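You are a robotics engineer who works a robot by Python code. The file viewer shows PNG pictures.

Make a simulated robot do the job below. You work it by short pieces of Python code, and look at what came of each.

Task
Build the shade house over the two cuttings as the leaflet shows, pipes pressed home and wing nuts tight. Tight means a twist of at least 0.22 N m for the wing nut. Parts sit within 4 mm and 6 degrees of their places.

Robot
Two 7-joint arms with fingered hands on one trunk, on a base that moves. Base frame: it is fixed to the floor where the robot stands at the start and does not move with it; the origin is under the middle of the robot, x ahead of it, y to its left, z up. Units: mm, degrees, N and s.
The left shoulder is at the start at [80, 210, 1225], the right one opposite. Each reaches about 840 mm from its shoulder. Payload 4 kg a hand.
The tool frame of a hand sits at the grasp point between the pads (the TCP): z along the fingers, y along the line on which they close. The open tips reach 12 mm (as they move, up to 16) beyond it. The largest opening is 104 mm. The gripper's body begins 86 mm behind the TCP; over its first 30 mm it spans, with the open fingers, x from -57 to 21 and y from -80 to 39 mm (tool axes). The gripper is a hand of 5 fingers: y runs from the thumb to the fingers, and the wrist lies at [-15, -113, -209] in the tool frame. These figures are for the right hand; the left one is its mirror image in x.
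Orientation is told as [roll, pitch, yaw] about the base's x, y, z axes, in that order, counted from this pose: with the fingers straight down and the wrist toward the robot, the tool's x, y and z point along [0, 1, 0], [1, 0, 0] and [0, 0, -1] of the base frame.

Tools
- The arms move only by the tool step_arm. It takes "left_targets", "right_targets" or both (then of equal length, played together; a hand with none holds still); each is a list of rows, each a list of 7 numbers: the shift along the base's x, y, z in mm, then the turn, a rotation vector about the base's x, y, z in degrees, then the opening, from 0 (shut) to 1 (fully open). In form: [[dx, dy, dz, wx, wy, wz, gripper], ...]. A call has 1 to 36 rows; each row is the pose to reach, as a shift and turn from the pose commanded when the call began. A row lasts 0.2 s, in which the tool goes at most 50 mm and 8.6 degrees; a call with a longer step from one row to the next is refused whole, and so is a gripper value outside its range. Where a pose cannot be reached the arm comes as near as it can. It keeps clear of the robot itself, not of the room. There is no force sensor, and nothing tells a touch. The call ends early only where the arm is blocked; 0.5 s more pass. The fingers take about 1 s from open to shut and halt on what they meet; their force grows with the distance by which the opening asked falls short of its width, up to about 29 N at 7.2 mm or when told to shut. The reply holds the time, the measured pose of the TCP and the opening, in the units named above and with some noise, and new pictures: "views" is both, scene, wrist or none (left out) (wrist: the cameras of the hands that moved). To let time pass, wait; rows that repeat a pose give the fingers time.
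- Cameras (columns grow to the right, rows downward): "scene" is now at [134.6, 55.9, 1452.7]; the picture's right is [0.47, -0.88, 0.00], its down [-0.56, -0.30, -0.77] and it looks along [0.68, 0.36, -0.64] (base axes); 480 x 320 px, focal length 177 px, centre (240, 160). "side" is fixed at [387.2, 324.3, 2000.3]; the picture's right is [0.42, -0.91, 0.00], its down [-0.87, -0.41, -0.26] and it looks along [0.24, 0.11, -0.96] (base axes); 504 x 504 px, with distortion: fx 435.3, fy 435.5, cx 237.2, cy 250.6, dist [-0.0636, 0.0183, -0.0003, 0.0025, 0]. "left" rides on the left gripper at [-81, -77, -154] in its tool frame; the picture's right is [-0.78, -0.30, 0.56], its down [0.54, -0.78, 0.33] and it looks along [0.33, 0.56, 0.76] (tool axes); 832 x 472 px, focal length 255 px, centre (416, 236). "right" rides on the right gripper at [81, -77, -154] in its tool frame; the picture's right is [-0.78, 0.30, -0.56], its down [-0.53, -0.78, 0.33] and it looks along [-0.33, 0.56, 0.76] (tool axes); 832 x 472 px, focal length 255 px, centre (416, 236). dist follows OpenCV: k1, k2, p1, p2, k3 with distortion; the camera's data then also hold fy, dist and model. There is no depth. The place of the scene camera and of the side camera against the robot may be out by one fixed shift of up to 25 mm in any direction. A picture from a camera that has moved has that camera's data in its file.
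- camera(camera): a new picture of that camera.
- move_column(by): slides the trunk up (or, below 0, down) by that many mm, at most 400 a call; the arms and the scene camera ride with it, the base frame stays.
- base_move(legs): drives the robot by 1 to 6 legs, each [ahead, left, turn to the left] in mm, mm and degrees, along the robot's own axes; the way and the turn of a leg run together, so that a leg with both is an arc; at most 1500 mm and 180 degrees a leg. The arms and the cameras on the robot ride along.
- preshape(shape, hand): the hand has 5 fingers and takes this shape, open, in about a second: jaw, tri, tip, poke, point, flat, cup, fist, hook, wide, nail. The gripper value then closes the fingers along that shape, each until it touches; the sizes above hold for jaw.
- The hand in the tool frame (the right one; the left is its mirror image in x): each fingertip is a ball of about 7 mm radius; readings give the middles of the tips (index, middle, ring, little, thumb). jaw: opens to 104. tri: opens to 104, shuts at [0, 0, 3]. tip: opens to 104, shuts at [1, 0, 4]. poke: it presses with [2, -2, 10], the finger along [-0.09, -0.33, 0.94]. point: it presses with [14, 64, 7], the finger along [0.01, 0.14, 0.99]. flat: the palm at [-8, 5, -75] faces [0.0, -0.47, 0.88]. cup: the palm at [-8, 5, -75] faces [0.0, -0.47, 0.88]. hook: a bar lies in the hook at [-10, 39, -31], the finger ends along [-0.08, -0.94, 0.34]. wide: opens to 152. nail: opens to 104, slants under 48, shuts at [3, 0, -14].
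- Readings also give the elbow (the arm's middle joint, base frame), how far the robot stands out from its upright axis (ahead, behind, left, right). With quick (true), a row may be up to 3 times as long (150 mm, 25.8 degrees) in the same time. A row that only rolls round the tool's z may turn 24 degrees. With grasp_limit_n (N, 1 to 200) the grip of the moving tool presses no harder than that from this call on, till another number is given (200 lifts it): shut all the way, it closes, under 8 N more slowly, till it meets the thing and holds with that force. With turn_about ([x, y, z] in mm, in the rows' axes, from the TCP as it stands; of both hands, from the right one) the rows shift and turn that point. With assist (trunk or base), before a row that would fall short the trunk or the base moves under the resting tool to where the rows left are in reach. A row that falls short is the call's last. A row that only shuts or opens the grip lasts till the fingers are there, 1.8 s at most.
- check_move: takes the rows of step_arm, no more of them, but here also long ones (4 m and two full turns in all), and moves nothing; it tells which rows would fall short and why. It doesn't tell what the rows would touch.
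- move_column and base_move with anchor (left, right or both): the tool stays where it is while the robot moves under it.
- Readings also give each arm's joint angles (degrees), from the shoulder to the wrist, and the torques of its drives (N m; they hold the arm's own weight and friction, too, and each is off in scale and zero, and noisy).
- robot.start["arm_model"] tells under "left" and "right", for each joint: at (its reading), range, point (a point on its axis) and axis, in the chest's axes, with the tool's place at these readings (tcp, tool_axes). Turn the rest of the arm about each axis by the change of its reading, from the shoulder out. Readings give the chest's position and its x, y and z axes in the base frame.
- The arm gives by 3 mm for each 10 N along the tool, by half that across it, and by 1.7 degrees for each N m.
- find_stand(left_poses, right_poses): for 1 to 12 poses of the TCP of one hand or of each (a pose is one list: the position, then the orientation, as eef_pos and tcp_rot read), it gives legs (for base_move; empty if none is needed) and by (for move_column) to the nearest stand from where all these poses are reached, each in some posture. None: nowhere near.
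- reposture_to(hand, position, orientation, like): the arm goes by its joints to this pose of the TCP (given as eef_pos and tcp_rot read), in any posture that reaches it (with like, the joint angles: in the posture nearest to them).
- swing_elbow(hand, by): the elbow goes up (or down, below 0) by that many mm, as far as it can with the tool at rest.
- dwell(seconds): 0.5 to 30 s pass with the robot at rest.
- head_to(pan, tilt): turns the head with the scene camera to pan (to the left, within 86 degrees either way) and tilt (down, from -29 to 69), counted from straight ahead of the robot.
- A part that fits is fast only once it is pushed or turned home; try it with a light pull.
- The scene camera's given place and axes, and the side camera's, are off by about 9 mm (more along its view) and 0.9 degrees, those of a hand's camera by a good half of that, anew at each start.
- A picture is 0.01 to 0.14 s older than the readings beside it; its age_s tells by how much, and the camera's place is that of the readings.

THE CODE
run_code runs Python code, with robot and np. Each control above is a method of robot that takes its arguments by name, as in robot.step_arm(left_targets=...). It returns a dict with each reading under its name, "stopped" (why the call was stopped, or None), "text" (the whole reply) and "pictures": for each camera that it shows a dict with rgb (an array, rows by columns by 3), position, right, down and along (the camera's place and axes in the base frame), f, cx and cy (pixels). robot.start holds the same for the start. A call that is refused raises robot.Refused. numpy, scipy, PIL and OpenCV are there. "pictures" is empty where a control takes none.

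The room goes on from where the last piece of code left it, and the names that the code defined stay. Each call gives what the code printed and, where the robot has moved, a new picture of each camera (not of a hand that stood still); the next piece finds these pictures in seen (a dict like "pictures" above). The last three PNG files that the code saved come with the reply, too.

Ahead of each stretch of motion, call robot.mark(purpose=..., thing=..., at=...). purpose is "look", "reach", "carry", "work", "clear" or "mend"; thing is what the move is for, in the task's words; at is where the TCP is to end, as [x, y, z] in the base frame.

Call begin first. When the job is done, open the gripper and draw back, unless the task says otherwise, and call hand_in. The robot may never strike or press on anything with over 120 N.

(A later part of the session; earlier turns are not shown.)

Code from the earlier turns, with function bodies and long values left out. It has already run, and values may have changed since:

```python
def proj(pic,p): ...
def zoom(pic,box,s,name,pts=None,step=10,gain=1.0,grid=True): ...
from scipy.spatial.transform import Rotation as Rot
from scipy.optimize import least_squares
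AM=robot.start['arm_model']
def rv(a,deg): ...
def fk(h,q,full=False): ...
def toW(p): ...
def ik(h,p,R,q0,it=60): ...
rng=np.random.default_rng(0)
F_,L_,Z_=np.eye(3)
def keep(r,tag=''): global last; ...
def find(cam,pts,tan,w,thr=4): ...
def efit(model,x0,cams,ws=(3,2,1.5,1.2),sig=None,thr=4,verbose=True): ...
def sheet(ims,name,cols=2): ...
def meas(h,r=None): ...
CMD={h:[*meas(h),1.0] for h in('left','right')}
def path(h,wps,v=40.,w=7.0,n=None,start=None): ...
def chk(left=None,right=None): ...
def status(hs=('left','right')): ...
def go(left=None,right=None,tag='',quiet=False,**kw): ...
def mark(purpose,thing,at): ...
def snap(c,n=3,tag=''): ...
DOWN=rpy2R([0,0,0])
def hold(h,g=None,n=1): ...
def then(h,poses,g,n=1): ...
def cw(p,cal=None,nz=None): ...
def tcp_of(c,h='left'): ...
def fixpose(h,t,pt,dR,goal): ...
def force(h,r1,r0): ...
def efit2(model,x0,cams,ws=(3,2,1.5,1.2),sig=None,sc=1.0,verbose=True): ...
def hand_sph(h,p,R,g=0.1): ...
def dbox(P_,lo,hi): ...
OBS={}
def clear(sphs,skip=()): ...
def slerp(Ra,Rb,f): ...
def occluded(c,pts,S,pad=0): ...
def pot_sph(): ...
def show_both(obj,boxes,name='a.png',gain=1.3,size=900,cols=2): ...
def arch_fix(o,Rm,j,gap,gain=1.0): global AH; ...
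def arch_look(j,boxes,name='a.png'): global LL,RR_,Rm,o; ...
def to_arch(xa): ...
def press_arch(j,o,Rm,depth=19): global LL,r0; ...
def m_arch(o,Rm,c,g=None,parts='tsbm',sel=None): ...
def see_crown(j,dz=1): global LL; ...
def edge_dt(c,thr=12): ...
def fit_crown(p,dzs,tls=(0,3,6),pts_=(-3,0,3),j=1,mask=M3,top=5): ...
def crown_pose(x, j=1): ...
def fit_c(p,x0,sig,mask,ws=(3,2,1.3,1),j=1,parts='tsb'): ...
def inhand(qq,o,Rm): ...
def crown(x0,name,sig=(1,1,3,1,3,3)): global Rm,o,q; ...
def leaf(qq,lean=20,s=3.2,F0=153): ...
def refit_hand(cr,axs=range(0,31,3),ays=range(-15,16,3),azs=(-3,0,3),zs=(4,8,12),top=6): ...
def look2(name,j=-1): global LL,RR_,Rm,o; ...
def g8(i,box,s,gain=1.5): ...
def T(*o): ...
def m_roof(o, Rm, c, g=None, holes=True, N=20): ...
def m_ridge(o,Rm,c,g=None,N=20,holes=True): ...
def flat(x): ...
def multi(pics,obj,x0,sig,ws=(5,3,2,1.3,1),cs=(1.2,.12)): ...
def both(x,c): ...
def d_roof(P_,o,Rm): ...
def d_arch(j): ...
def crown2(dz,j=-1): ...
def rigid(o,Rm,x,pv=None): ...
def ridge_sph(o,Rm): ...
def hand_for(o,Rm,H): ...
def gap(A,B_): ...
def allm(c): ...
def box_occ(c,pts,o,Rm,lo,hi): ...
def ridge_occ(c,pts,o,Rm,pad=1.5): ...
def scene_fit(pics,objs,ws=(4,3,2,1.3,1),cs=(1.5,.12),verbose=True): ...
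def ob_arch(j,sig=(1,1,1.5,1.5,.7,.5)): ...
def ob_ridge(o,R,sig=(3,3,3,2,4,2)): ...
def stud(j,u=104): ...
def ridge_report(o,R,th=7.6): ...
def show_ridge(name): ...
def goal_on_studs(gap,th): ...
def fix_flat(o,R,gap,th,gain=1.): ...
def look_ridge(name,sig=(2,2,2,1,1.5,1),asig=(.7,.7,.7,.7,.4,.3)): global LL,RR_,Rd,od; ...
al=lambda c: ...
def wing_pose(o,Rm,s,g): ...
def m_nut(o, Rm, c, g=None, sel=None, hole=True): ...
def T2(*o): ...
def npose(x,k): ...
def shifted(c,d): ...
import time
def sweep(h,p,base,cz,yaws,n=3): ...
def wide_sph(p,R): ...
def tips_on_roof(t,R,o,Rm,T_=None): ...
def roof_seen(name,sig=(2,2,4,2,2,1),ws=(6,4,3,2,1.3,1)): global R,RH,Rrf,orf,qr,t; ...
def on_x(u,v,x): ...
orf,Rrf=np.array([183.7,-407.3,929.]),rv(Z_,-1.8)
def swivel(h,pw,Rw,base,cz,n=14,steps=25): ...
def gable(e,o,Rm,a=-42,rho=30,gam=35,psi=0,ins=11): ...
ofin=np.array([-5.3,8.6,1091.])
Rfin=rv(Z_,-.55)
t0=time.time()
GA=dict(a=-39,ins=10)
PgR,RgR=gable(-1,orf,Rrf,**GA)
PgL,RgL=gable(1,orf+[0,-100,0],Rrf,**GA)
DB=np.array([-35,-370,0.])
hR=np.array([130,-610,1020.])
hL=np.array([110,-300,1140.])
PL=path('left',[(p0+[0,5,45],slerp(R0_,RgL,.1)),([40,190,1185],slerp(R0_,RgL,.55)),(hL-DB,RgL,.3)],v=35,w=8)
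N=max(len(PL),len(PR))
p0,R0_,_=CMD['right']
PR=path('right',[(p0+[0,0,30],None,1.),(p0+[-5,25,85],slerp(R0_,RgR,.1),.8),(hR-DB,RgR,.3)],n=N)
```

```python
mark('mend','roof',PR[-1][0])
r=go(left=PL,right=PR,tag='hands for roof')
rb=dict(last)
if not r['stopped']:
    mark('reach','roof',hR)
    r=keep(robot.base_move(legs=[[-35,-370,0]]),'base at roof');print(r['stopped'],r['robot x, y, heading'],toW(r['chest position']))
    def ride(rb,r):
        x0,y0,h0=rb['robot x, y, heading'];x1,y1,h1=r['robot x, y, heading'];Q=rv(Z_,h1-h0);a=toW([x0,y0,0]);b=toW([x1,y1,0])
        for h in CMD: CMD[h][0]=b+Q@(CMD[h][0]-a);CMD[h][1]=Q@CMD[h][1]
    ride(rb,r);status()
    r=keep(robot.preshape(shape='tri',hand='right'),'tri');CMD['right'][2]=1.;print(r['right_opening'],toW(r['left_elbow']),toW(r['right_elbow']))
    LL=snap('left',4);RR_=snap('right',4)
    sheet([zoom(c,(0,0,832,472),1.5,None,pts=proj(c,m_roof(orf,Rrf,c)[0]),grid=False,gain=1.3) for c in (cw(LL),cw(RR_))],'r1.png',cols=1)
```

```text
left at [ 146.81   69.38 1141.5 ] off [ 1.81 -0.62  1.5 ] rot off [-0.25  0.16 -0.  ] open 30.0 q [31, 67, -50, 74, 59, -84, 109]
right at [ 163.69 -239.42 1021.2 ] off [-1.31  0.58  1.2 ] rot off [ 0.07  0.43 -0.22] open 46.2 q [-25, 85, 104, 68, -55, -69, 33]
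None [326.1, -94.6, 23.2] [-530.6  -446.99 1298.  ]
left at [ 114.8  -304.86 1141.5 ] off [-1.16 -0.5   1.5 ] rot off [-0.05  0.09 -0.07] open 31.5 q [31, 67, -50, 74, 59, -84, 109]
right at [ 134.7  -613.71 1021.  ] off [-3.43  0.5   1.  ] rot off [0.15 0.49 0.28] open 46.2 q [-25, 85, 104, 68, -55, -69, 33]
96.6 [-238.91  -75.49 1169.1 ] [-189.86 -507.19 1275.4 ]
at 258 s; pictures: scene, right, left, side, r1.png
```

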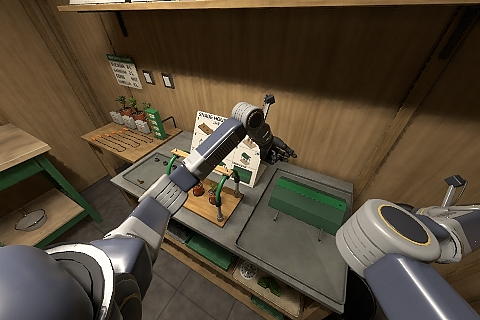

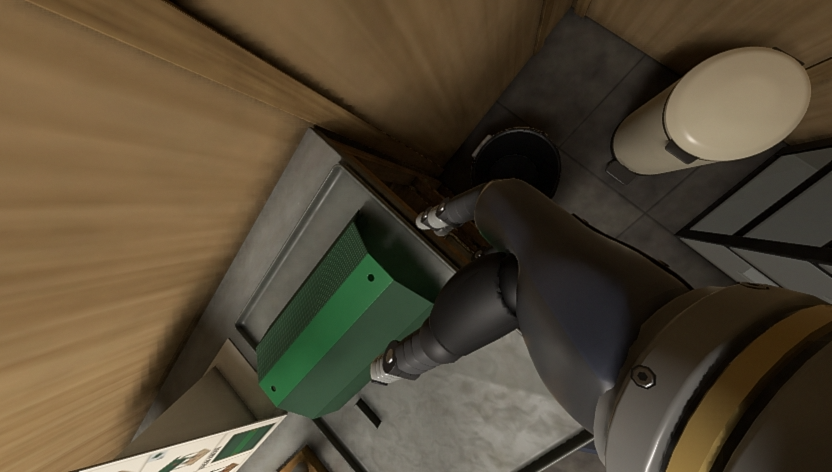

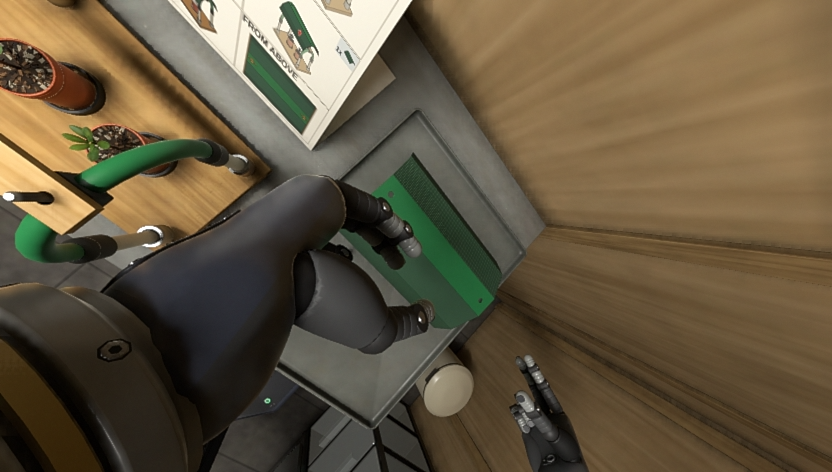

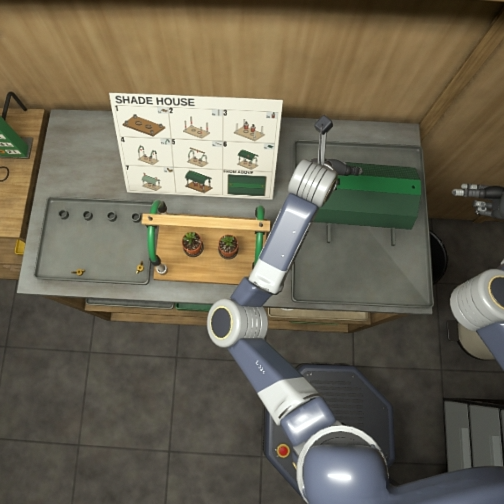

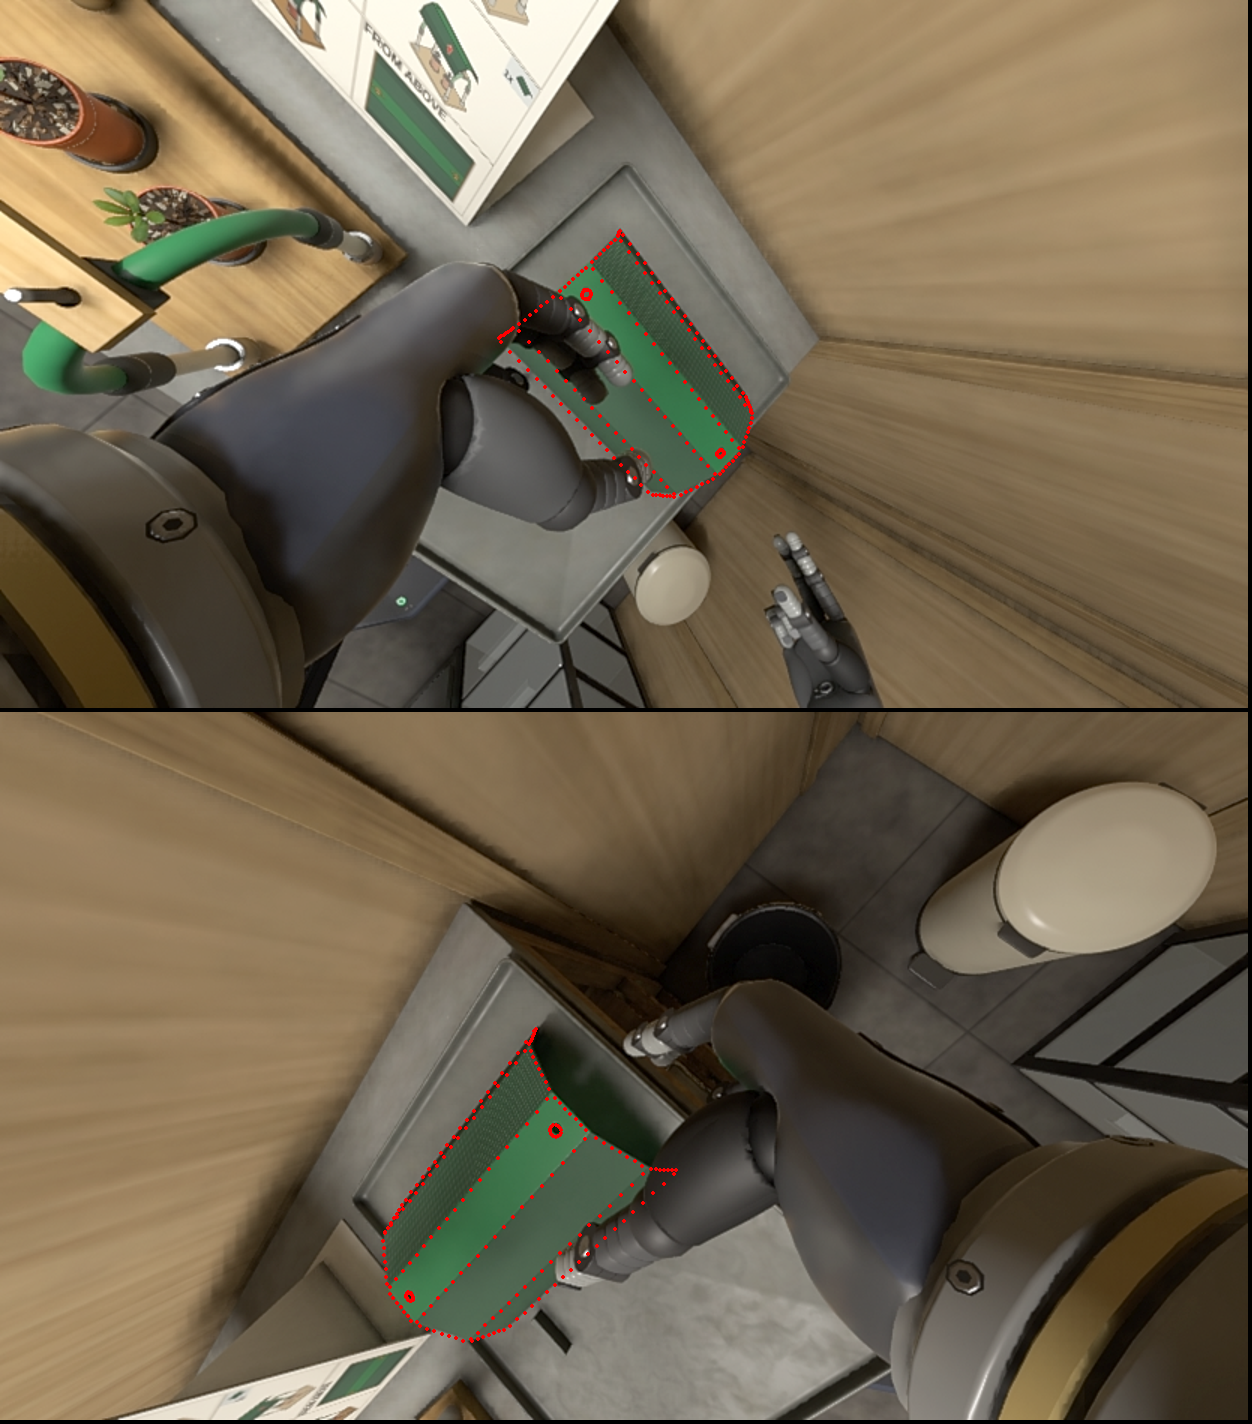

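```python
PgR,RgR=gable(-1,orf,Rrf,**GA);pre=PgR+[0,-24,0]
PR=path('right',[(pre+[0,-22,45],RgR,.4),(pre+[0,-6,8],RgR,.28),(pre,RgR,.28)],v=22)
clear([hand_sph('right',*x) for x in PR]);clear([hand_sph('right',PgR,RgR,.28)],skip=('roof',))
c_=chk(right=PR+[(PgR,RgR,.28)])
if 'every row' in c_['text']:
    mark('reach','roof',PgR)
    r=go(right=PR+PR[-1:],tag='at gable R')
    RR_=snap('right',4);cR=cw(RR_)
    x=efit(lambda x,c:m_roof(*rigid(orf,Rrf,x),c,N=40),np.zeros(6),[cR],ws=(5,4,3,2,1.3),sig=np.array([3,3,3,.3,.3,.5])/2)
    o_r,R_r=rigid(orf,Rrf,x);t,R=tcp_of(cR,'right');pg,Rg_=gable(-1,o_r,R_r,**GA);print('to go',pg-t,np.degrees(Rot.from_matrix(Rg_@R.T).as_rotvec()));tips_on_roof(t,R,o_r,R_r,r['right_fingertips'])
    zoom(cR,(180,100,560,420),3,'r2.png',pts=proj(cR,m_roof(o_r,R_r,cR)[0]),grid=False,gain=1.6)
```

```text
{'roof': (5, 6, 1), 'rim': (20, 6, 2), 'bench': (35, 6, 2)}
{'rim': (16, 0, 4), 'bench': (30, 0, 4)}
every row is in reach
right fingertips at the last pose, as now bent (base frame): [[1019.0, 57.0, 886.0], [1007.0, 49.0, 873.0], [957.0, 19.0, 942.0], [947.0, 10.0, 940.0], [945.0, 96.0, 964.0]]
right at [ 136.83 -560.54  921.5 ] off [-3.12  3.53  1.35] rot off [-0.05  0.44  0.05] open 26.4 q [-28, 74, 109, 58, -48, -56, 34]
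fit [ 1.08  0.54 -1.75  0.14  0.13  0.01] med px 0.13 n=244
to go [ 4.85 21.95 -2.4 ] [ 0.19 -0.41 -0.15]
tips across, along, depth [[-25.2, -164.4, -19.9], [-41.6, -164.0, -28.2], [-83.7, -198.2, 13.0], [-95.8, -202.4, 12.1], [-50.9, -140.8, 5.7]] centre to panel [24.7 23.8 67.7 74.2 19.4]
at 262 s; pictures: scene, right, side, r2.png
```

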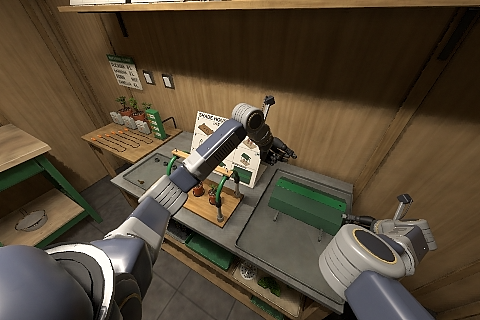

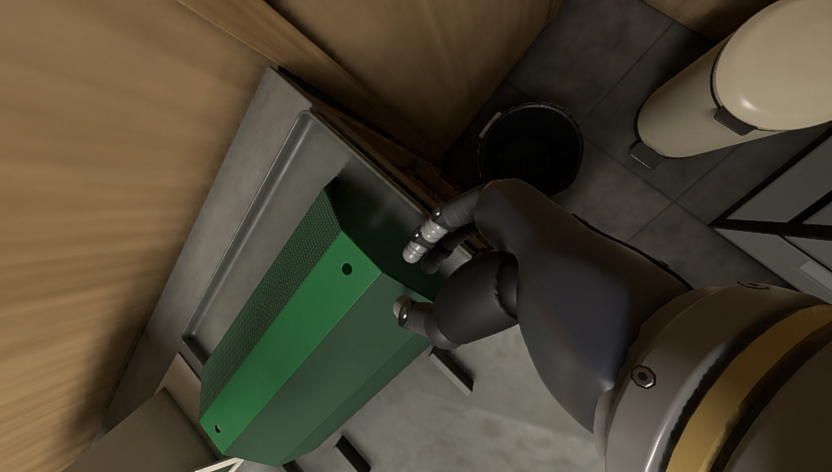

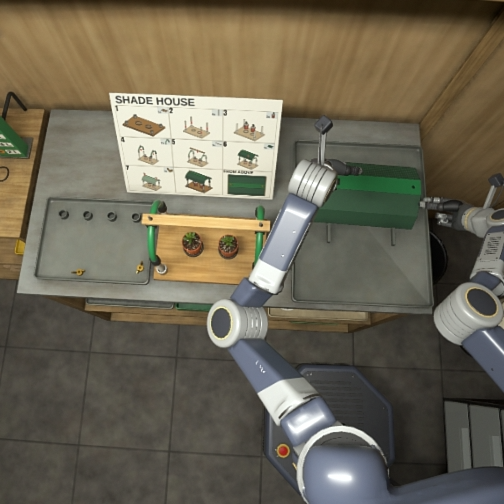

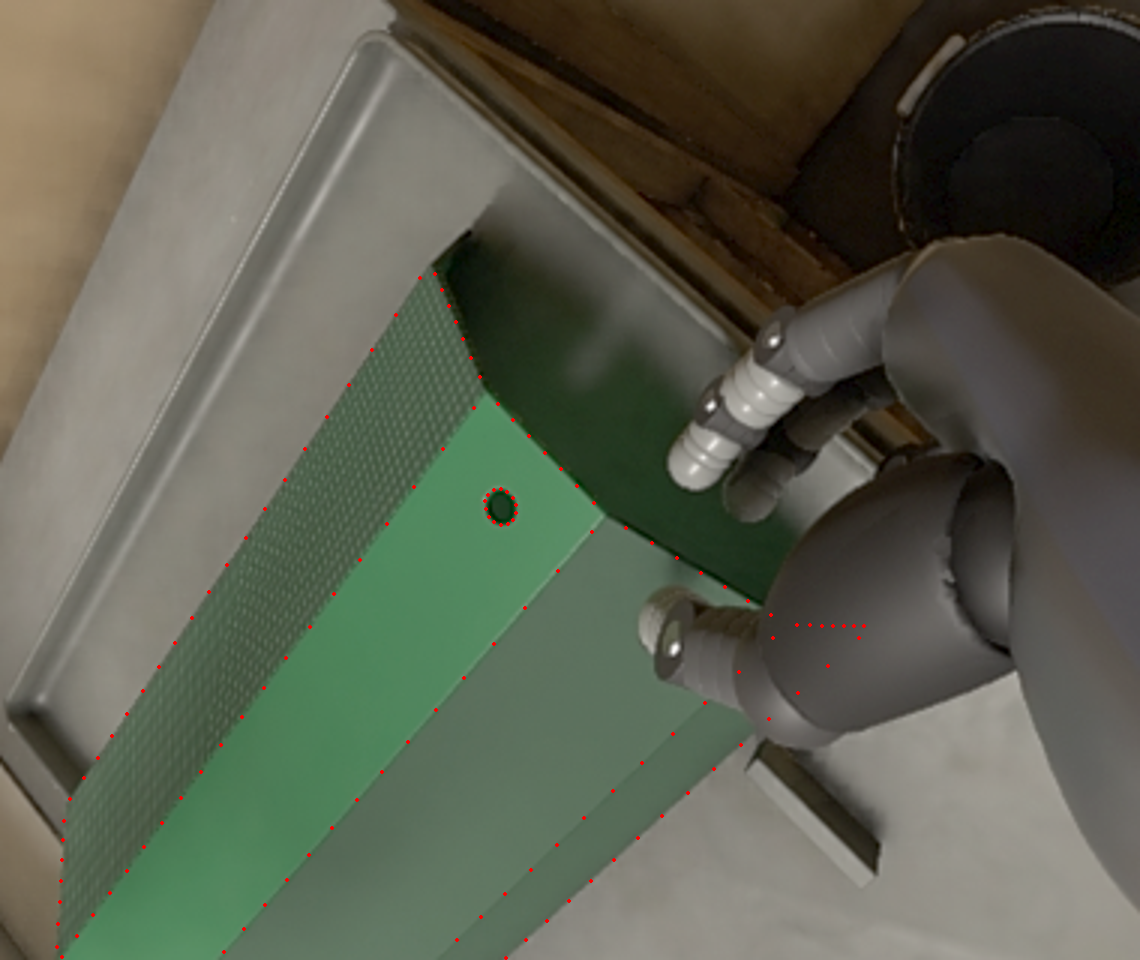

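```python
pc,Rc=fixpose('right',t,t,Rg_@R.T,pg)
mark('reach','roof',pc)
ps=path('right',[(pc,Rc,.2)],n=4);ps=then('right',ps,.08)
r=go(right=ps,tag='in gable R',grasp_limit_n=10,quiet=True);r_freeR=dict(r)
r=go(right=hold('right',0.),tag='pinch R');print(r['right_fingertips'],force('right',r,r_freeR))
def roof_both(name,sig=(3,3,3,2,2,1),ws=(5,4,3,2,1.3),boxes=((180,100,600,420),(180,100,600,420))):
    global LL,RR_,orf,Rrf,HH
    LL=snap('left',4);RR_=snap('right',4);sel=[{},{}]
    x=efit2([LL,RR_],sig,ws)
    orf,Rrf=rigid(orf,Rrf,x);print('roof',orf,np.degrees(Rot.from_matrix(Rrf).as_rotvec()));HH={}
    for h,q_ in(('left',LL),('right',RR_)):
        t,R=tcp_of(cw(q_),h);HH[h]=(R.T@(orf-t),R.T@Rrf);print(h,q_['nz'],end=' ');tips_on_roof(t,R,orf,Rrf,np.array(last[h+'_fingertips'])[[0,1,4]])
    sheet([zoom(c,b,2.2,None,pts=proj(c,m_roof(orf,Rrf,c)[0]),grid=False,gain=1.5) for c,b in zip((cw(LL),cw(RR_)),boxes)],name)
def efit2(pics,sig,ws):
    x=np.zeros(6+6*len(pics));sg=np.r_[sig,np.tile([1.2]*3+[.12]*3,len(pics))]
    for w in ws:
        D=[]
        for i,p in enumerate(pics):
            c=cw(p,nz=x[6+6*i:12+6*i]);o_,R_=rigid(orf,Rrf,x);pts,tan=m_roof(o_,R_,c,N=36);e,n_,ok=find(c,pts,tan,w,3)
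            h='right' if p['cam']=='left' else 'left';ok&=~occluded(c,pts,hand_sph(h,*meas(h,p['rd']),p['rd'][h+'_opening']/104));D.append(((pts[ok]-o_)@R_,e[ok],n_[ok]))
        def f(x):
            o_,R_=rigid(orf,Rrf,x);r=np.concatenate([((proj(cw(p,nz=x[6+6*i:12+6*i]),Q@R_.T+o_)-e)*n_).sum(1)/.5 for i,(p,(Q,e,n_)) in enumerate(zip(pics,D))])
            k=max(1,w*.7);return np.r_[np.sign(r)*k*np.sqrt(np.log1p((r/k)**2)),x/sg]
        s=least_squares(f,x,max_nfev=8);x=s.x
    for i,p in enumerate(pics): p['nz']=x[6+6*i:12+6*i].copy()
    print('med %.2f'%(np.median(np.abs(s.fun))*.5),[len(d[0]) for d in D]);return x[:6]
roof_both('r1.png')
```

```text
right at [ 141.45 -538.23  918.7 ] off [-3.35  3.9   0.95] rot off [-0.01  0.49  0.37] open 5.8 q [-30, 74, 109, 57, -48, -54, 37]
[[8.6, 7.8, 2.5], [-9.3, 7.7, 1.8], [-25.0, -7.0, -62.2], [-36.3, -7.2, -67.9], [-0.3, -6.6, 2.8]] [ 0.5  -0.12 -0.08]
med 0.12 [206, 215]
roof [ 184.04 -407.5   929.62] [ 0.02  0.18 -2.  ]
left [ 0.53  0.92  1.13 -0.09  0.01  0.09] tips across, along, depth [[-54.0, 109.6, 197.3], [-69.4, 110.1, 189.4], [-80.3, 84.2, 225.5]] centre to panel [199.9 195.2 232.9]
right [-0.98  1.1  -0.34 -0.07 -0.03 -0.1 ] tips across, along, depth [[-26.4, -136.0, -12.5], [-42.1, -136.6, -21.0], [-40.0, -127.6, -6.8]] centre to panel [8.6 8.1 3.1]
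at 265 s; pictures: scene, right, side, r1.png
```

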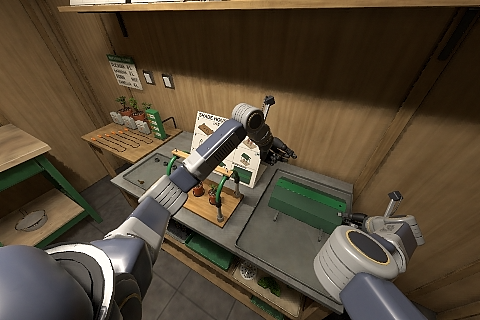

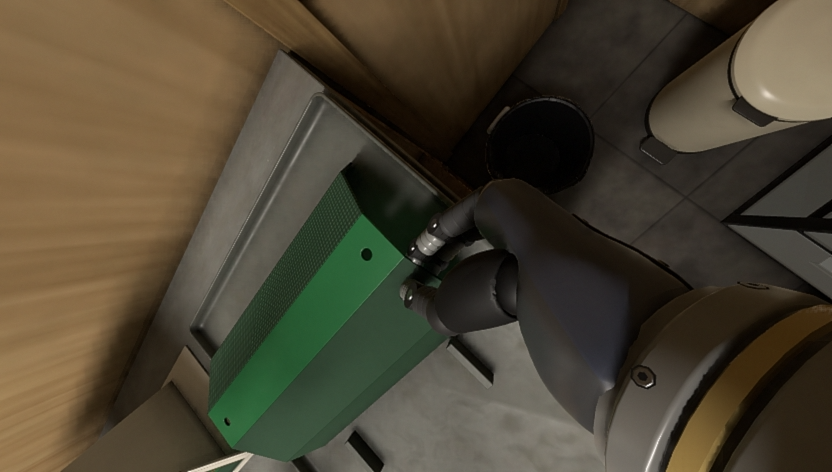

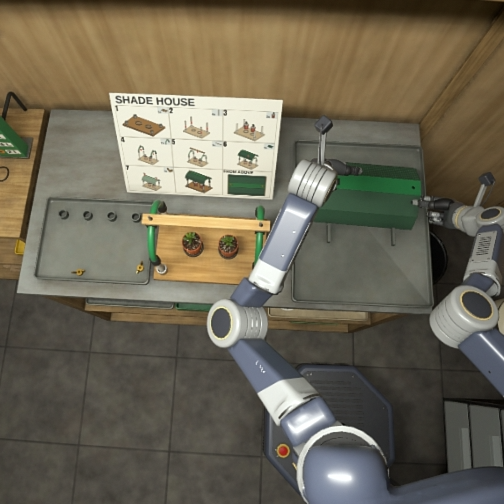

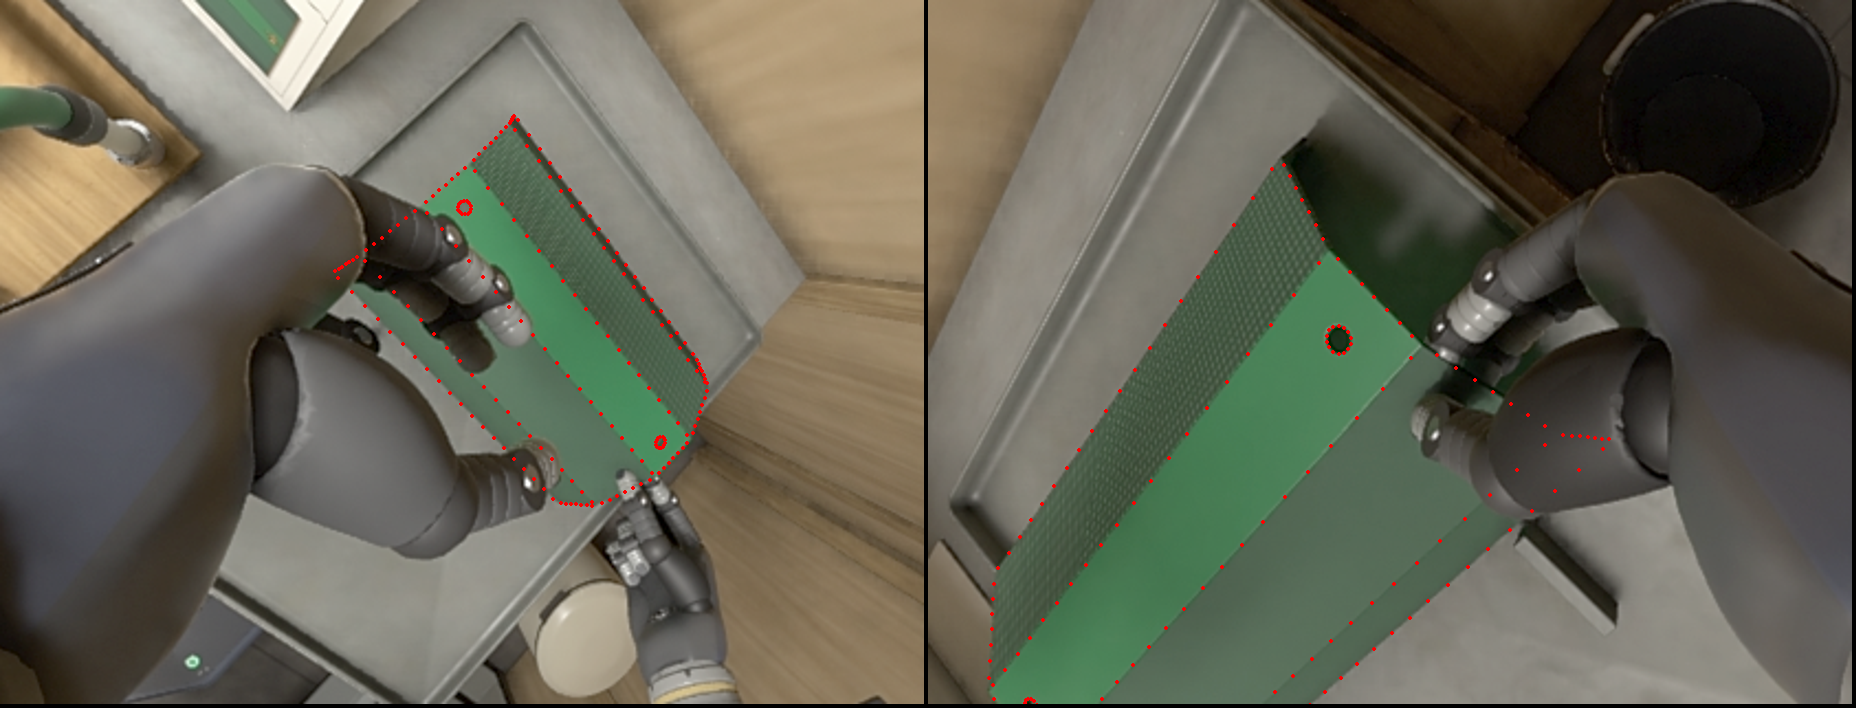

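```python
p0,R0_,_=CMD['right'];piv=np.array([184,-262,857.]);Q=rv(F_,-7.5);p1=piv+Q@(p0-piv);print(p1)
Qh=rv(F_,-5);ph=piv+Qh@(p0-piv)+[1,-12,0]
PR=path('right',[(ph,Qh@R0_),(p1+[2,-45,0],Q@R0_),(p1+[3,-112,0],)],v=16,w=2.5)
ofut=piv+Q@(orf-piv)+[3,-112,0];Rfut=Q@Rrf;PgL,RgL=gable(1,ofut,Rfut,**GA);print(PgL)
PL=path('left',[(PgL+[0,50,105],RgL,.28)],n=len(PR))
c_=chk(left=PL,right=PR)
if 'every row' in c_['text']:
    mark('carry','roof',PR[-1][0])
    r=go(left=PL,right=PR,tag='drag roof');print(r['right_fingertips'],force('right',r,r_freeR),toW(r['left_elbow']))
    t,R=meas('right');orf,Rrf=t+R@HH['right'][0],R@HH['right'][1]
    roof_both('r2.png',ws=(8,6,4,3,2,1.3),sig=(4,4,4,3,3,2))
```

```text
[ 144.8  -531.8   953.79]
[ 152.66 -376.42  920.86]
every row is in reach
left fingertips at the last pose, as now bent (base frame): [[928.0, 289.0, 1013.0], [913.0, 282.0, 1005.0], [861.0, 302.0, 1042.0], [848.0, 302.0, 1040.0], [911.0, 259.0, 1045.0]]
right fingertips at the last pose, as now bent (base frame): [[1038.0, -20.0, 953.0], [1025.0, -26.0, 944.0], [1003.0, -77.0, 984.0], [994.0, -86.0, 982.0], [1023.0, -16.0, 959.0]]
left at [ 151.74 -325.74 1028.6 ] off [-0.92  0.68  2.74] rot off [-0.06 -0.11  0.03] open 30.3 q [26, 57, -50, 58, 60, -66, 97]
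right at [ 143.38 -642.35  953.7 ] off [-4.42  1.45 -0.09] rot off [0.06 0.32 0.25] open 5.0 q [-22, 77, 104, 61, -53, -60, 31]
[[8.6, 7.8, 2.5], [-7.3, 9.0, 3.2], [-25.5, -5.2, -64.5], [-37.5, -5.9, -70.3], [-0.3, -6.6, 2.8]] [ 0.12 -0.58 -0.09] [-245.95 -106.87 1123.2 ]
med 0.13 [238, 216]
roof [ 191.25 -511.68  946.4 ] [-7.35  0.38 -4.51]
left [ 0.64  1.31  0.52 -0.1  -0.12  0.05] tips across, along, depth [[-36.7, 180.1, 90.3], [-51.9, 180.2, 82.2], [-61.6, 154.6, 117.9]] centre to panel [ 97.9  94.3 124.8]
right [-1.    1.26  0.34  0.07 -0.05 -0.13] tips across, along, depth [[-26.4, -135.6, -12.5], [-39.4, -136.4, -21.9], [-40.5, -127.8, -7.1]] centre to panel [ 8.6 10.3  3.1]
at 267 s; pictures: scene, right, left, side, r2.png
```

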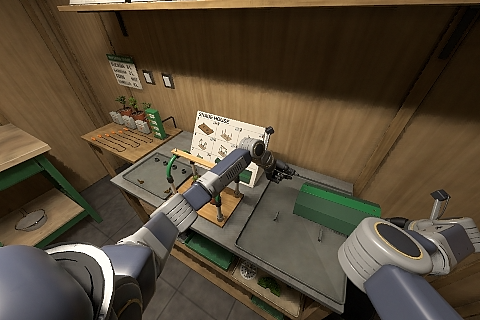

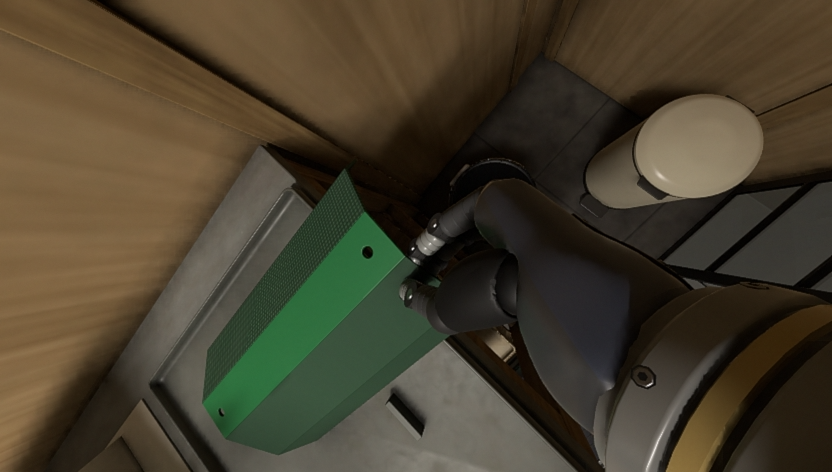

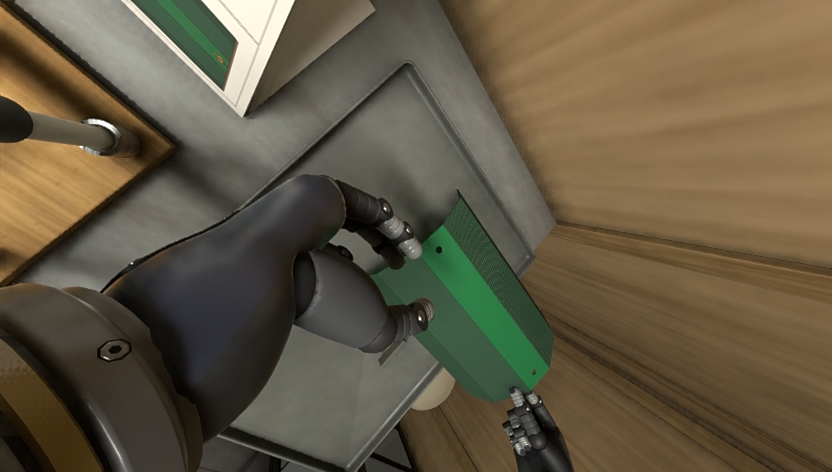

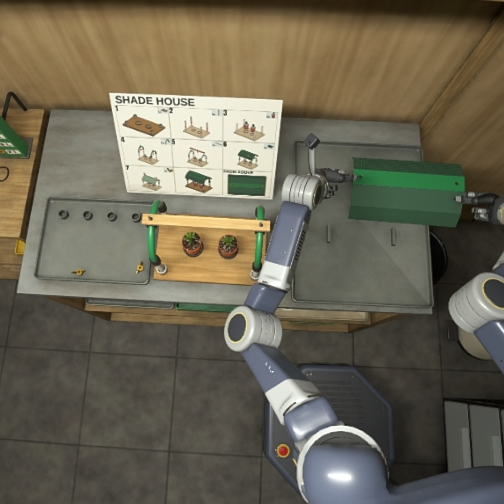

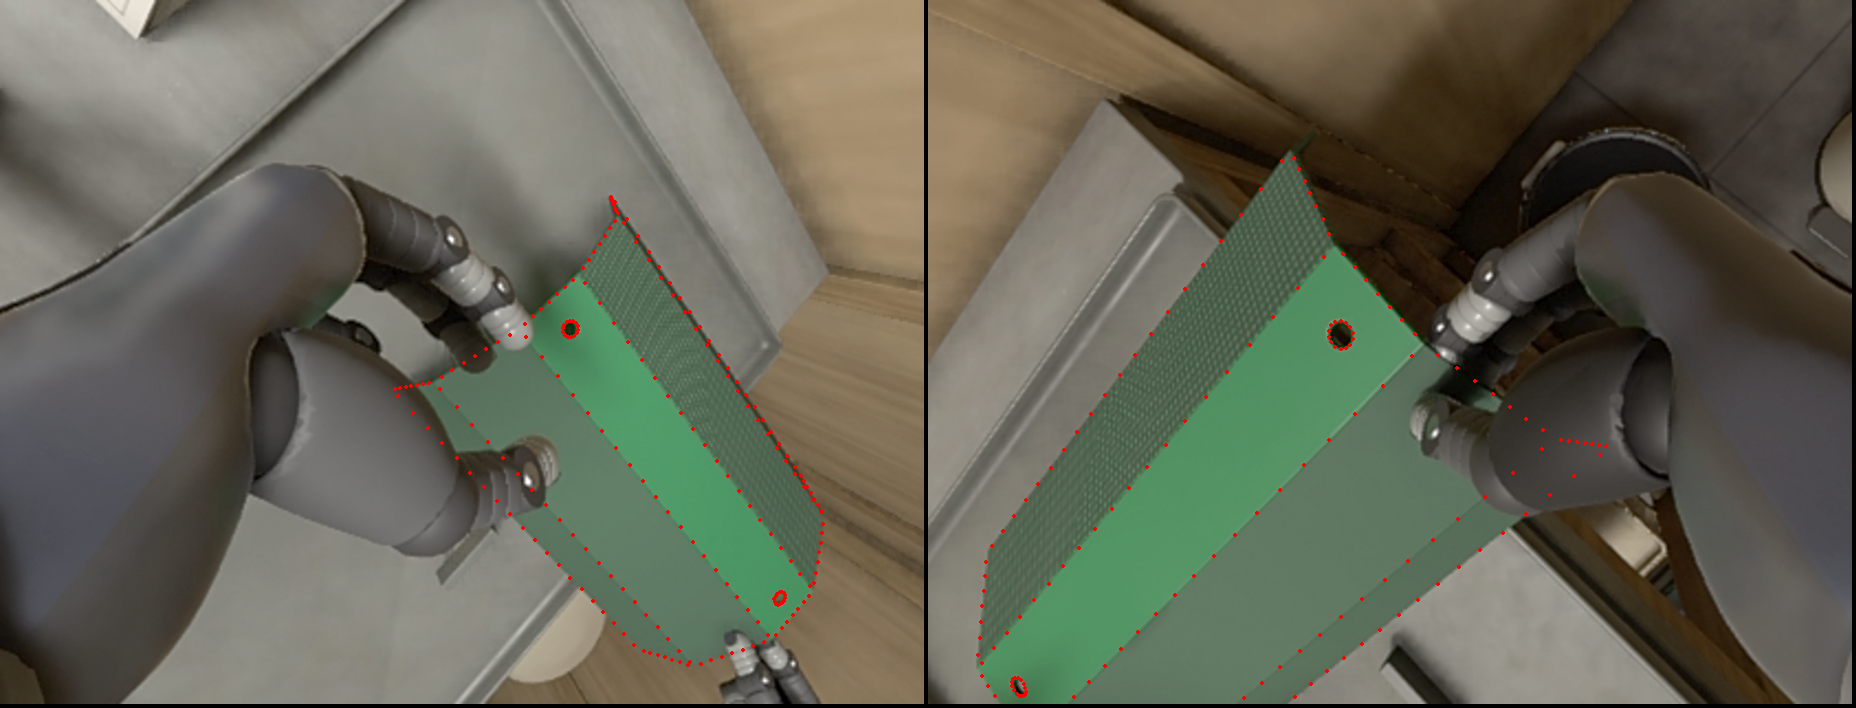

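```python
def arm_sph(h,p,R,elbow):
    w=p+R@np.array([15. if h=='left' else -15.,-113,-209]);return np.array([np.r_[elbow*(1-s)+w*s,45 if s>0 else 62] for s in np.linspace(0,1,9)])
PgL,RgL=gable(1,orf,Rrf,**GA);ax_=Rrf[:,1];pre=PgL+24*ax_
PL=path('left',[(pre+[0,18,40],RgL,.28),(pre+[0,5,8],RgL,.28),(pre,RgL,.28)],v=22)
clear([hand_sph('left',*x) for x in PL]);
for el in ([-246,-107,1123],[-240,-125,1070],[-225,-100,1080]): clear([arm_sph('left',pre,RgL,np.array(el,float))])
c_=chk(left=PL+[(PgL,RgL,.28)])
sp=np.r_[hand_sph('left',pre,RgL,.28),arm_sph('left',pre,RgL,np.array([-225,-100,1080.]))]
ok=min((OBS[k](sp[:,:3])-sp[:,3]).min() for k in('archR','ridge','pipeFR','pipeBR'))>15
if 'every row' in c_['text'] and ok:
    mark('reach','roof',PgL)
    r=go(left=PL+PL[-1:],tag='at gable L');print(toW(r['left_elbow']))
    roof_both('r1.png');t,R=tcp_of(cw(LL),'left');pg,Rg_=gable(1,orf,Rrf,**GA);print('to go',pg-t,np.degrees(Rot.from_matrix(Rg_@R.T).as_rotvec()))
```

```text
{'roof': (6, 6, 1), 'bench': (17, 6, 4), 'ridge': (25, 3, 11), 'archR': (34, 4, 11), 'rim': (42, 5, 4)}
{'ridge': (7, 0, 6), 'archR': (16, 0, 6)}
{'ridge': (11, 0, 6), 'archR': (16, 0, 5), 'pipeFR': (55, 0, 4)}
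{'ridge': (1, 0, 5), 'archR': (6, 0, 4), 'pipeFR': (52, 0, 4)}
every row is in reach
left fingertips at the last pose, as now bent (base frame): [[957.0, 244.0, 908.0], [942.0, 239.0, 899.0], [891.0, 261.0, 936.0], [878.0, 261.0, 934.0], [939.0, 216.0, 938.0]]
at 267 s; pictures: scene, side
```

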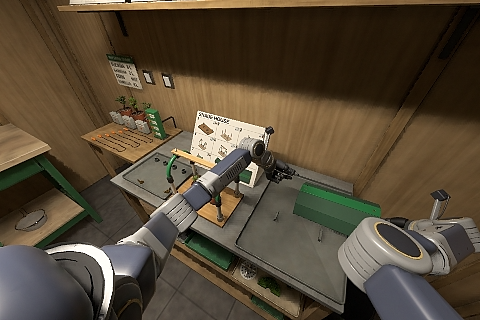

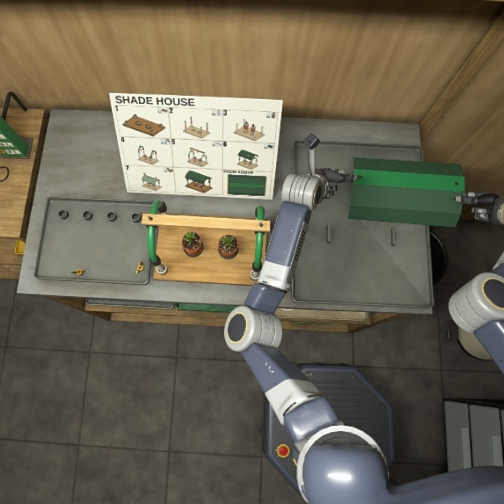

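```python
dd=np.array([-3,-40,0.]);piv=orf+Rrf@[0,145,-73.4];Q=rv(F_,-.7)
ofut=piv+Q@(orf-piv)+dd;Rfut=Q@Rrf;PgL,RgL=gable(1,ofut,Rfut,**GA);pre=PgL+25*Rfut[:,1]
PL=path('left',[(pre+[0,25,50],RgL,.28),(pre+[0,6,9],RgL,.28),(pre,RgL,.28)],v=22)
p0,R0_,_=CMD['right'];PR=path('right',[(piv+Q@(p0-piv)+dd,Q@R0_)],n=5)
clear([hand_sph('left',*x) for x in PL],skip=('roof',))
for el in ([-246,-120,1123],[-240,-140,1070],[-225,-115,1080]): clear([arm_sph('left',pre,RgL,np.array(el,float))])
c_=chk(left=PL+[(PgL,RgL,.28)],right=PR)
if 'every row' in c_['text']:
    mark('reach','roof',PgL)
    r=go(left=PL+PL[-1:],right=PR,tag='at gable L');print(toW(r['left_elbow']))
    t,R=meas('right');orf,Rrf=t+R@HH['right'][0],R@HH['right'][1]
    roof_both('r1.png',ws=(7,5,4,3,2,1.3));t,R=tcp_of(cw(LL),'left');pg,Rg_=gable(1,orf,Rrf,**GA);print('to go',pg-t,np.degrees(Rot.from_matrix(Rg_@R.T).as_rotvec()))
```

```text
{'bench': (15, 7, 4), 'ridge': (49, 2, 11)}
{'ridge': (32, 0, 5), 'archR': (42, 0, 5)}
{'ridge': (37, 0, 5), 'archR': (39, 0, 4)}
{'ridge': (26, 0, 5), 'archR': (27, 0, 4)}
every row is in reach
left fingertips at the last pose, as now bent (base frame): [[970.0, 206.0, 907.0], [955.0, 201.0, 899.0], [903.0, 224.0, 936.0], [890.0, 224.0, 933.0], [951.0, 179.0, 938.0]]
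right fingertips at the last pose, as now bent (base frame): [[1050.0, -57.0, 956.0], [1038.0, -63.0, 948.0], [1016.0, -117.0, 989.0], [1006.0, -125.0, 986.0], [1035.0, -53.0, 962.0]]
left at [ 161.69 -392.94  918.5 ] off [ 0.11 -0.52  2.33] rot off [-0.17  0.06  0.25] open 30.3 q [13, 53, -50, 39, 63, -49, 87]
right at [ 140.59 -681.3   957.5 ] off [-4.21  1.27  0.47] rot off [0.1  0.48 0.21] open 5.0 q [-17, 78, 104, 60, -54, -62, 28]
[-237.21 -166.22 1108.1 ]
med 0.17 [215, 215]
roof [ 189.81 -551.16  948.59] [-8.13  0.38 -5.  ]
left [ 0.72  0.47  1.8  -0.11 -0.13  0.03] tips across, along, depth [[-23.8, 166.5, -23.7], [-39.0, 167.1, -31.7], [-49.3, 141.7, 4.1]] centre to panel [28.9 28.9 17.2]
right [-0.97  1.5  -1.01 -0.01 -0.16 -0.15] tips across, along, depth [[-26.5, -135.6, -12.2], [-39.4, -136.5, -21.5], [-40.0, -128.2, -5.8]] centre to panel [8.3 9.9 3.9]
to go [  0.59 -23.14   3.68] [ 0.02 -0.11 -0.68]
at 269 s; pictures: scene, right, left, side, r1.png
```

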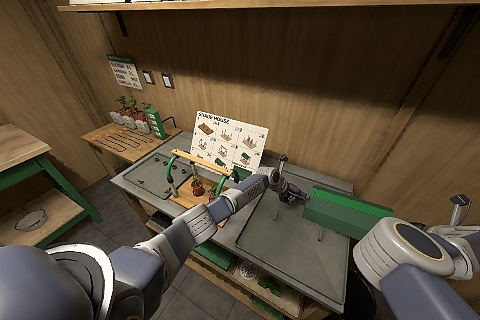

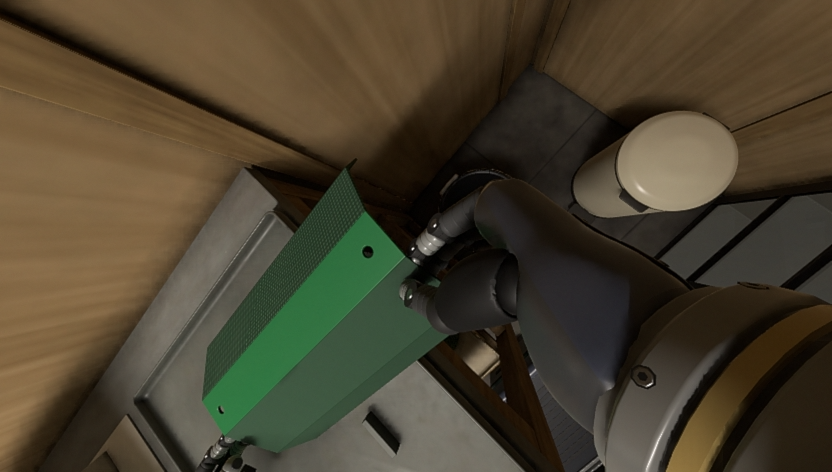

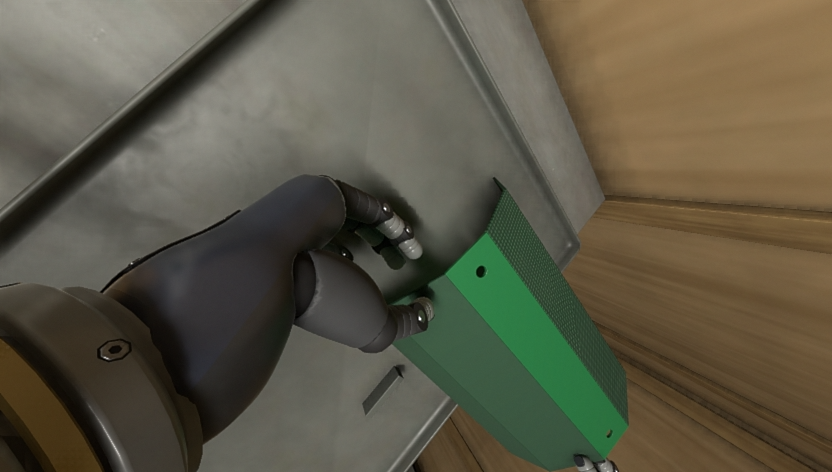

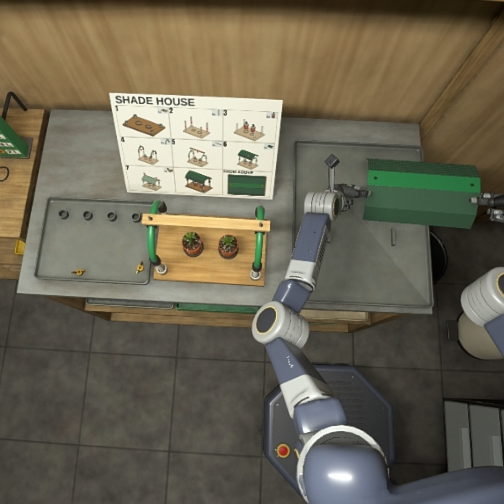

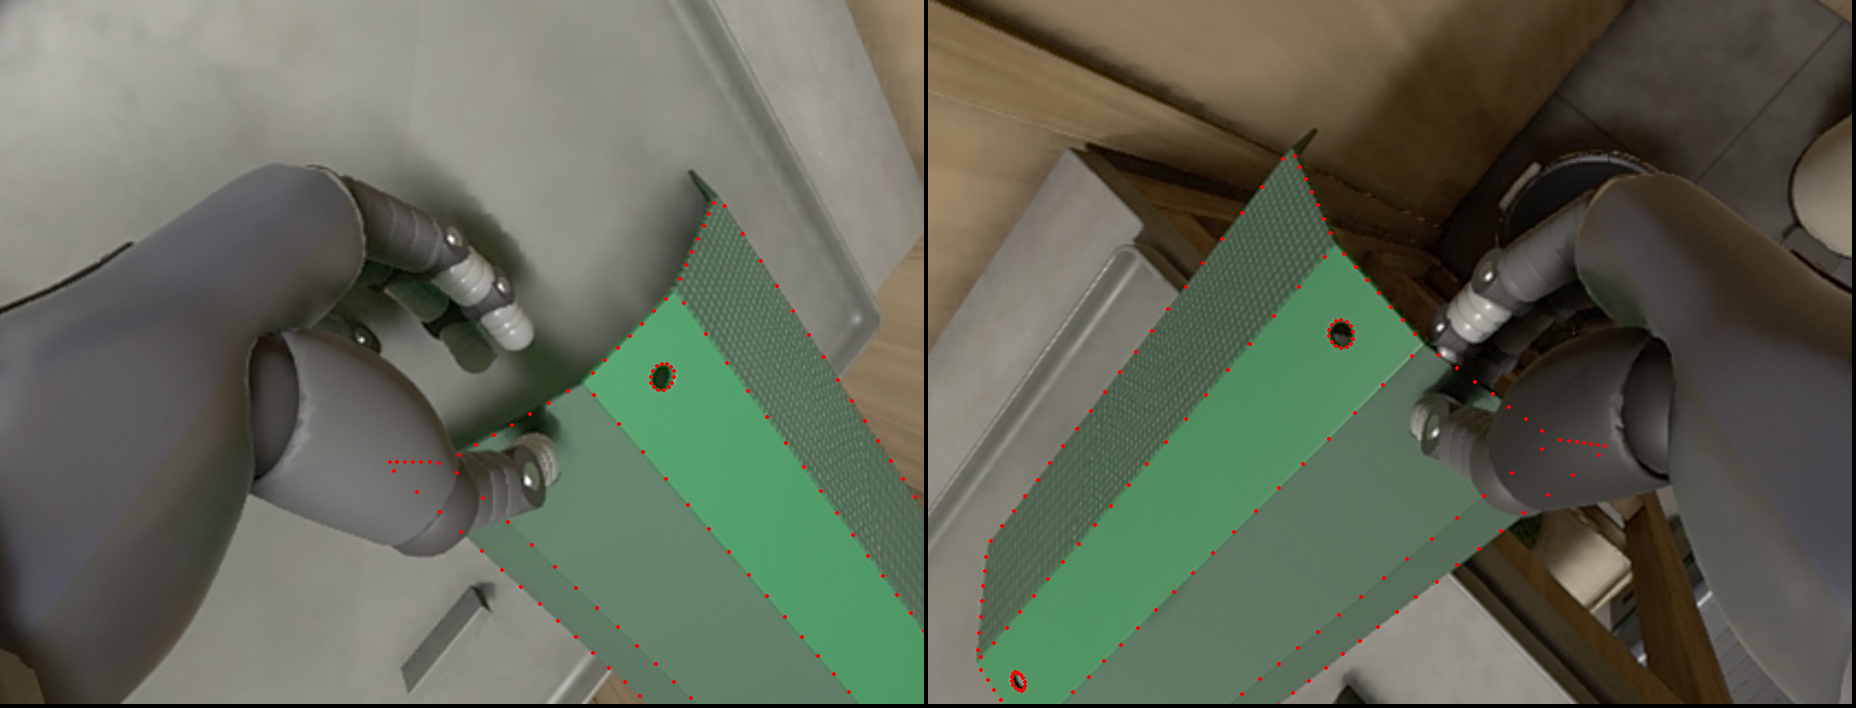

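```python
pc,Rc=fixpose('left',t,t,Rg_@R.T,pg)
mark('reach','roof',pc)
ps=path('left',[(pc,Rc,.2)],n=4);ps=then('left',ps,.08)
r=go(left=ps,tag='in gable L',grasp_limit_n=10,quiet=True);r_freeL=dict(r)
r=go(left=hold('left',0.),tag='pinch L');print(r['left_fingertips'],force('left',r,r_freeL))
roof_both('r2.png')
def duo(wps,o=None,Rm=None,**k):
    """both hands ride with the roof from its seen pose through wps"""
    o=orf if o is None else o;Rm=Rrf if Rm is None else Rm;P_=path('left',wps,start=[o,Rm,0.],**k)
    return {h:[(p+R_@Rm.T@(CMD[h][0]-o),R_@Rm.T@CMD[h][1],CMD[h][2]) for p,R_,g in P_] for h in('left','right')},P_
def roof_next():
    global orf,Rrf
    A=[(t+R@HH[h][0],R@HH[h][1]) for h in HH for t,R in [meas(h)]];orf=(A[0][0]+A[1][0])/2;Rrf=slerp(A[0][1],A[1][1],.5)
D,P_=duo([(orf+[-5,0,50],rv(Z_,-3)@rv(F_,-2))],v=12,w=1.5)
c_=chk(**D)
if 'every row' in c_['text'] and r['left_opening']<9:
    mark('carry','roof',D['left'][-1][0])
    r=go(**D,tag='lift roof');print([force(h,r,r0_) for h,r0_ in(('left',r_freeL),('right',r_freeR))])
    roof_next();roof_both('r1.png',ws=(7,5,4,3,2,1.3),sig=(3,3,3,2,5,1))
```

```text
left at [ 162.22 -413.26  921.9 ] off [0.05 2.3  2.05] rot off [-0.23  0.13  0.01] open 2.2 q [10, 54, -49, 38, 63, -49, 88]
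[[-9.9, 5.8, 5.0], [9.3, 6.6, 3.5], [25.1, -7.7, -58.9], [36.1, -7.7, -64.7], [0.1, -9.4, 1.7]] [ 0.73 -0.38  0.18]
med 0.16 [207, 213]
roof [ 188.8  -550.59  949.07] [-7.62  0.78 -4.06]
left [ 0.34  0.93  1.15 -0.19 -0.07  0.08] tips across, along, depth [[-23.0, 133.9, -13.0], [-39.7, 135.9, -22.5], [-39.0, 128.3, -5.6]] centre to panel [10.7 10.6  3.7]
right [-1.29  0.59 -0.3  -0.03 -0.18 -0.13] tips across, along, depth [[-26.1, -135.7, -12.5], [-41.8, -136.5, -21.1], [-40.3, -128.3, -6.4]] centre to panel [8.7 8.4 3.6]
every row is in reach
left fingertips at the last pose, as now bent (base frame): [[961.0, 199.0, 984.0], [946.0, 194.0, 973.0], [896.0, 225.0, 1004.0], [883.0, 225.0, 1002.0], [948.0, 188.0, 990.0]]
right fingertips at the last pose, as now bent (base frame): [[1049.0, -58.0, 993.0], [1035.0, -64.0, 983.0], [1016.0, -123.0, 1020.0], [1006.0, -131.0, 1017.0], [1033.0, -56.0, 999.0]]
left at [ 154.71 -413.64  985.1 ] off [-0.24  0.21  2.37] rot off [-0.2   0.06  0.04] open 1.7 q [15, 57, -54, 53, 53, -58, 104]
right at [ 139.11 -682.53  994.5 ] off [-3.16  0.96  1.06] rot off [-0.06  0.52  0.23] open 4.7 q [-15, 81, 103, 62, -53, -69, 26]
[array([ 2.46,  0.29, -1.04]), array([ 1.51,  0.21, -0.31])]
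med 0.17 [209, 211]
roof [ 183.15 -550.29 1000.44] [-2.19 -0.34 -2.91]
left [ 1.01  0.91  0.99 -0.12 -0.04  0.01] tips across, along, depth [[-23.0, 133.7, -13.0], [-39.7, 135.6, -22.4], [-38.9, 128.0, -5.5]] centre to panel [10.7 10.5  3.7]
right [-1.14  1.25  0.02 -0.01 -0.13 -0.08] tips across, along, depth [[-26.0, -135.8, -12.6], [-41.8, -136.6, -21.1], [-40.2, -128.4, -6.4]] centre to panel [8.9 8.4 3.5]
at 276 s; pictures: scene, right, left, side, r2.png, r1.png
```

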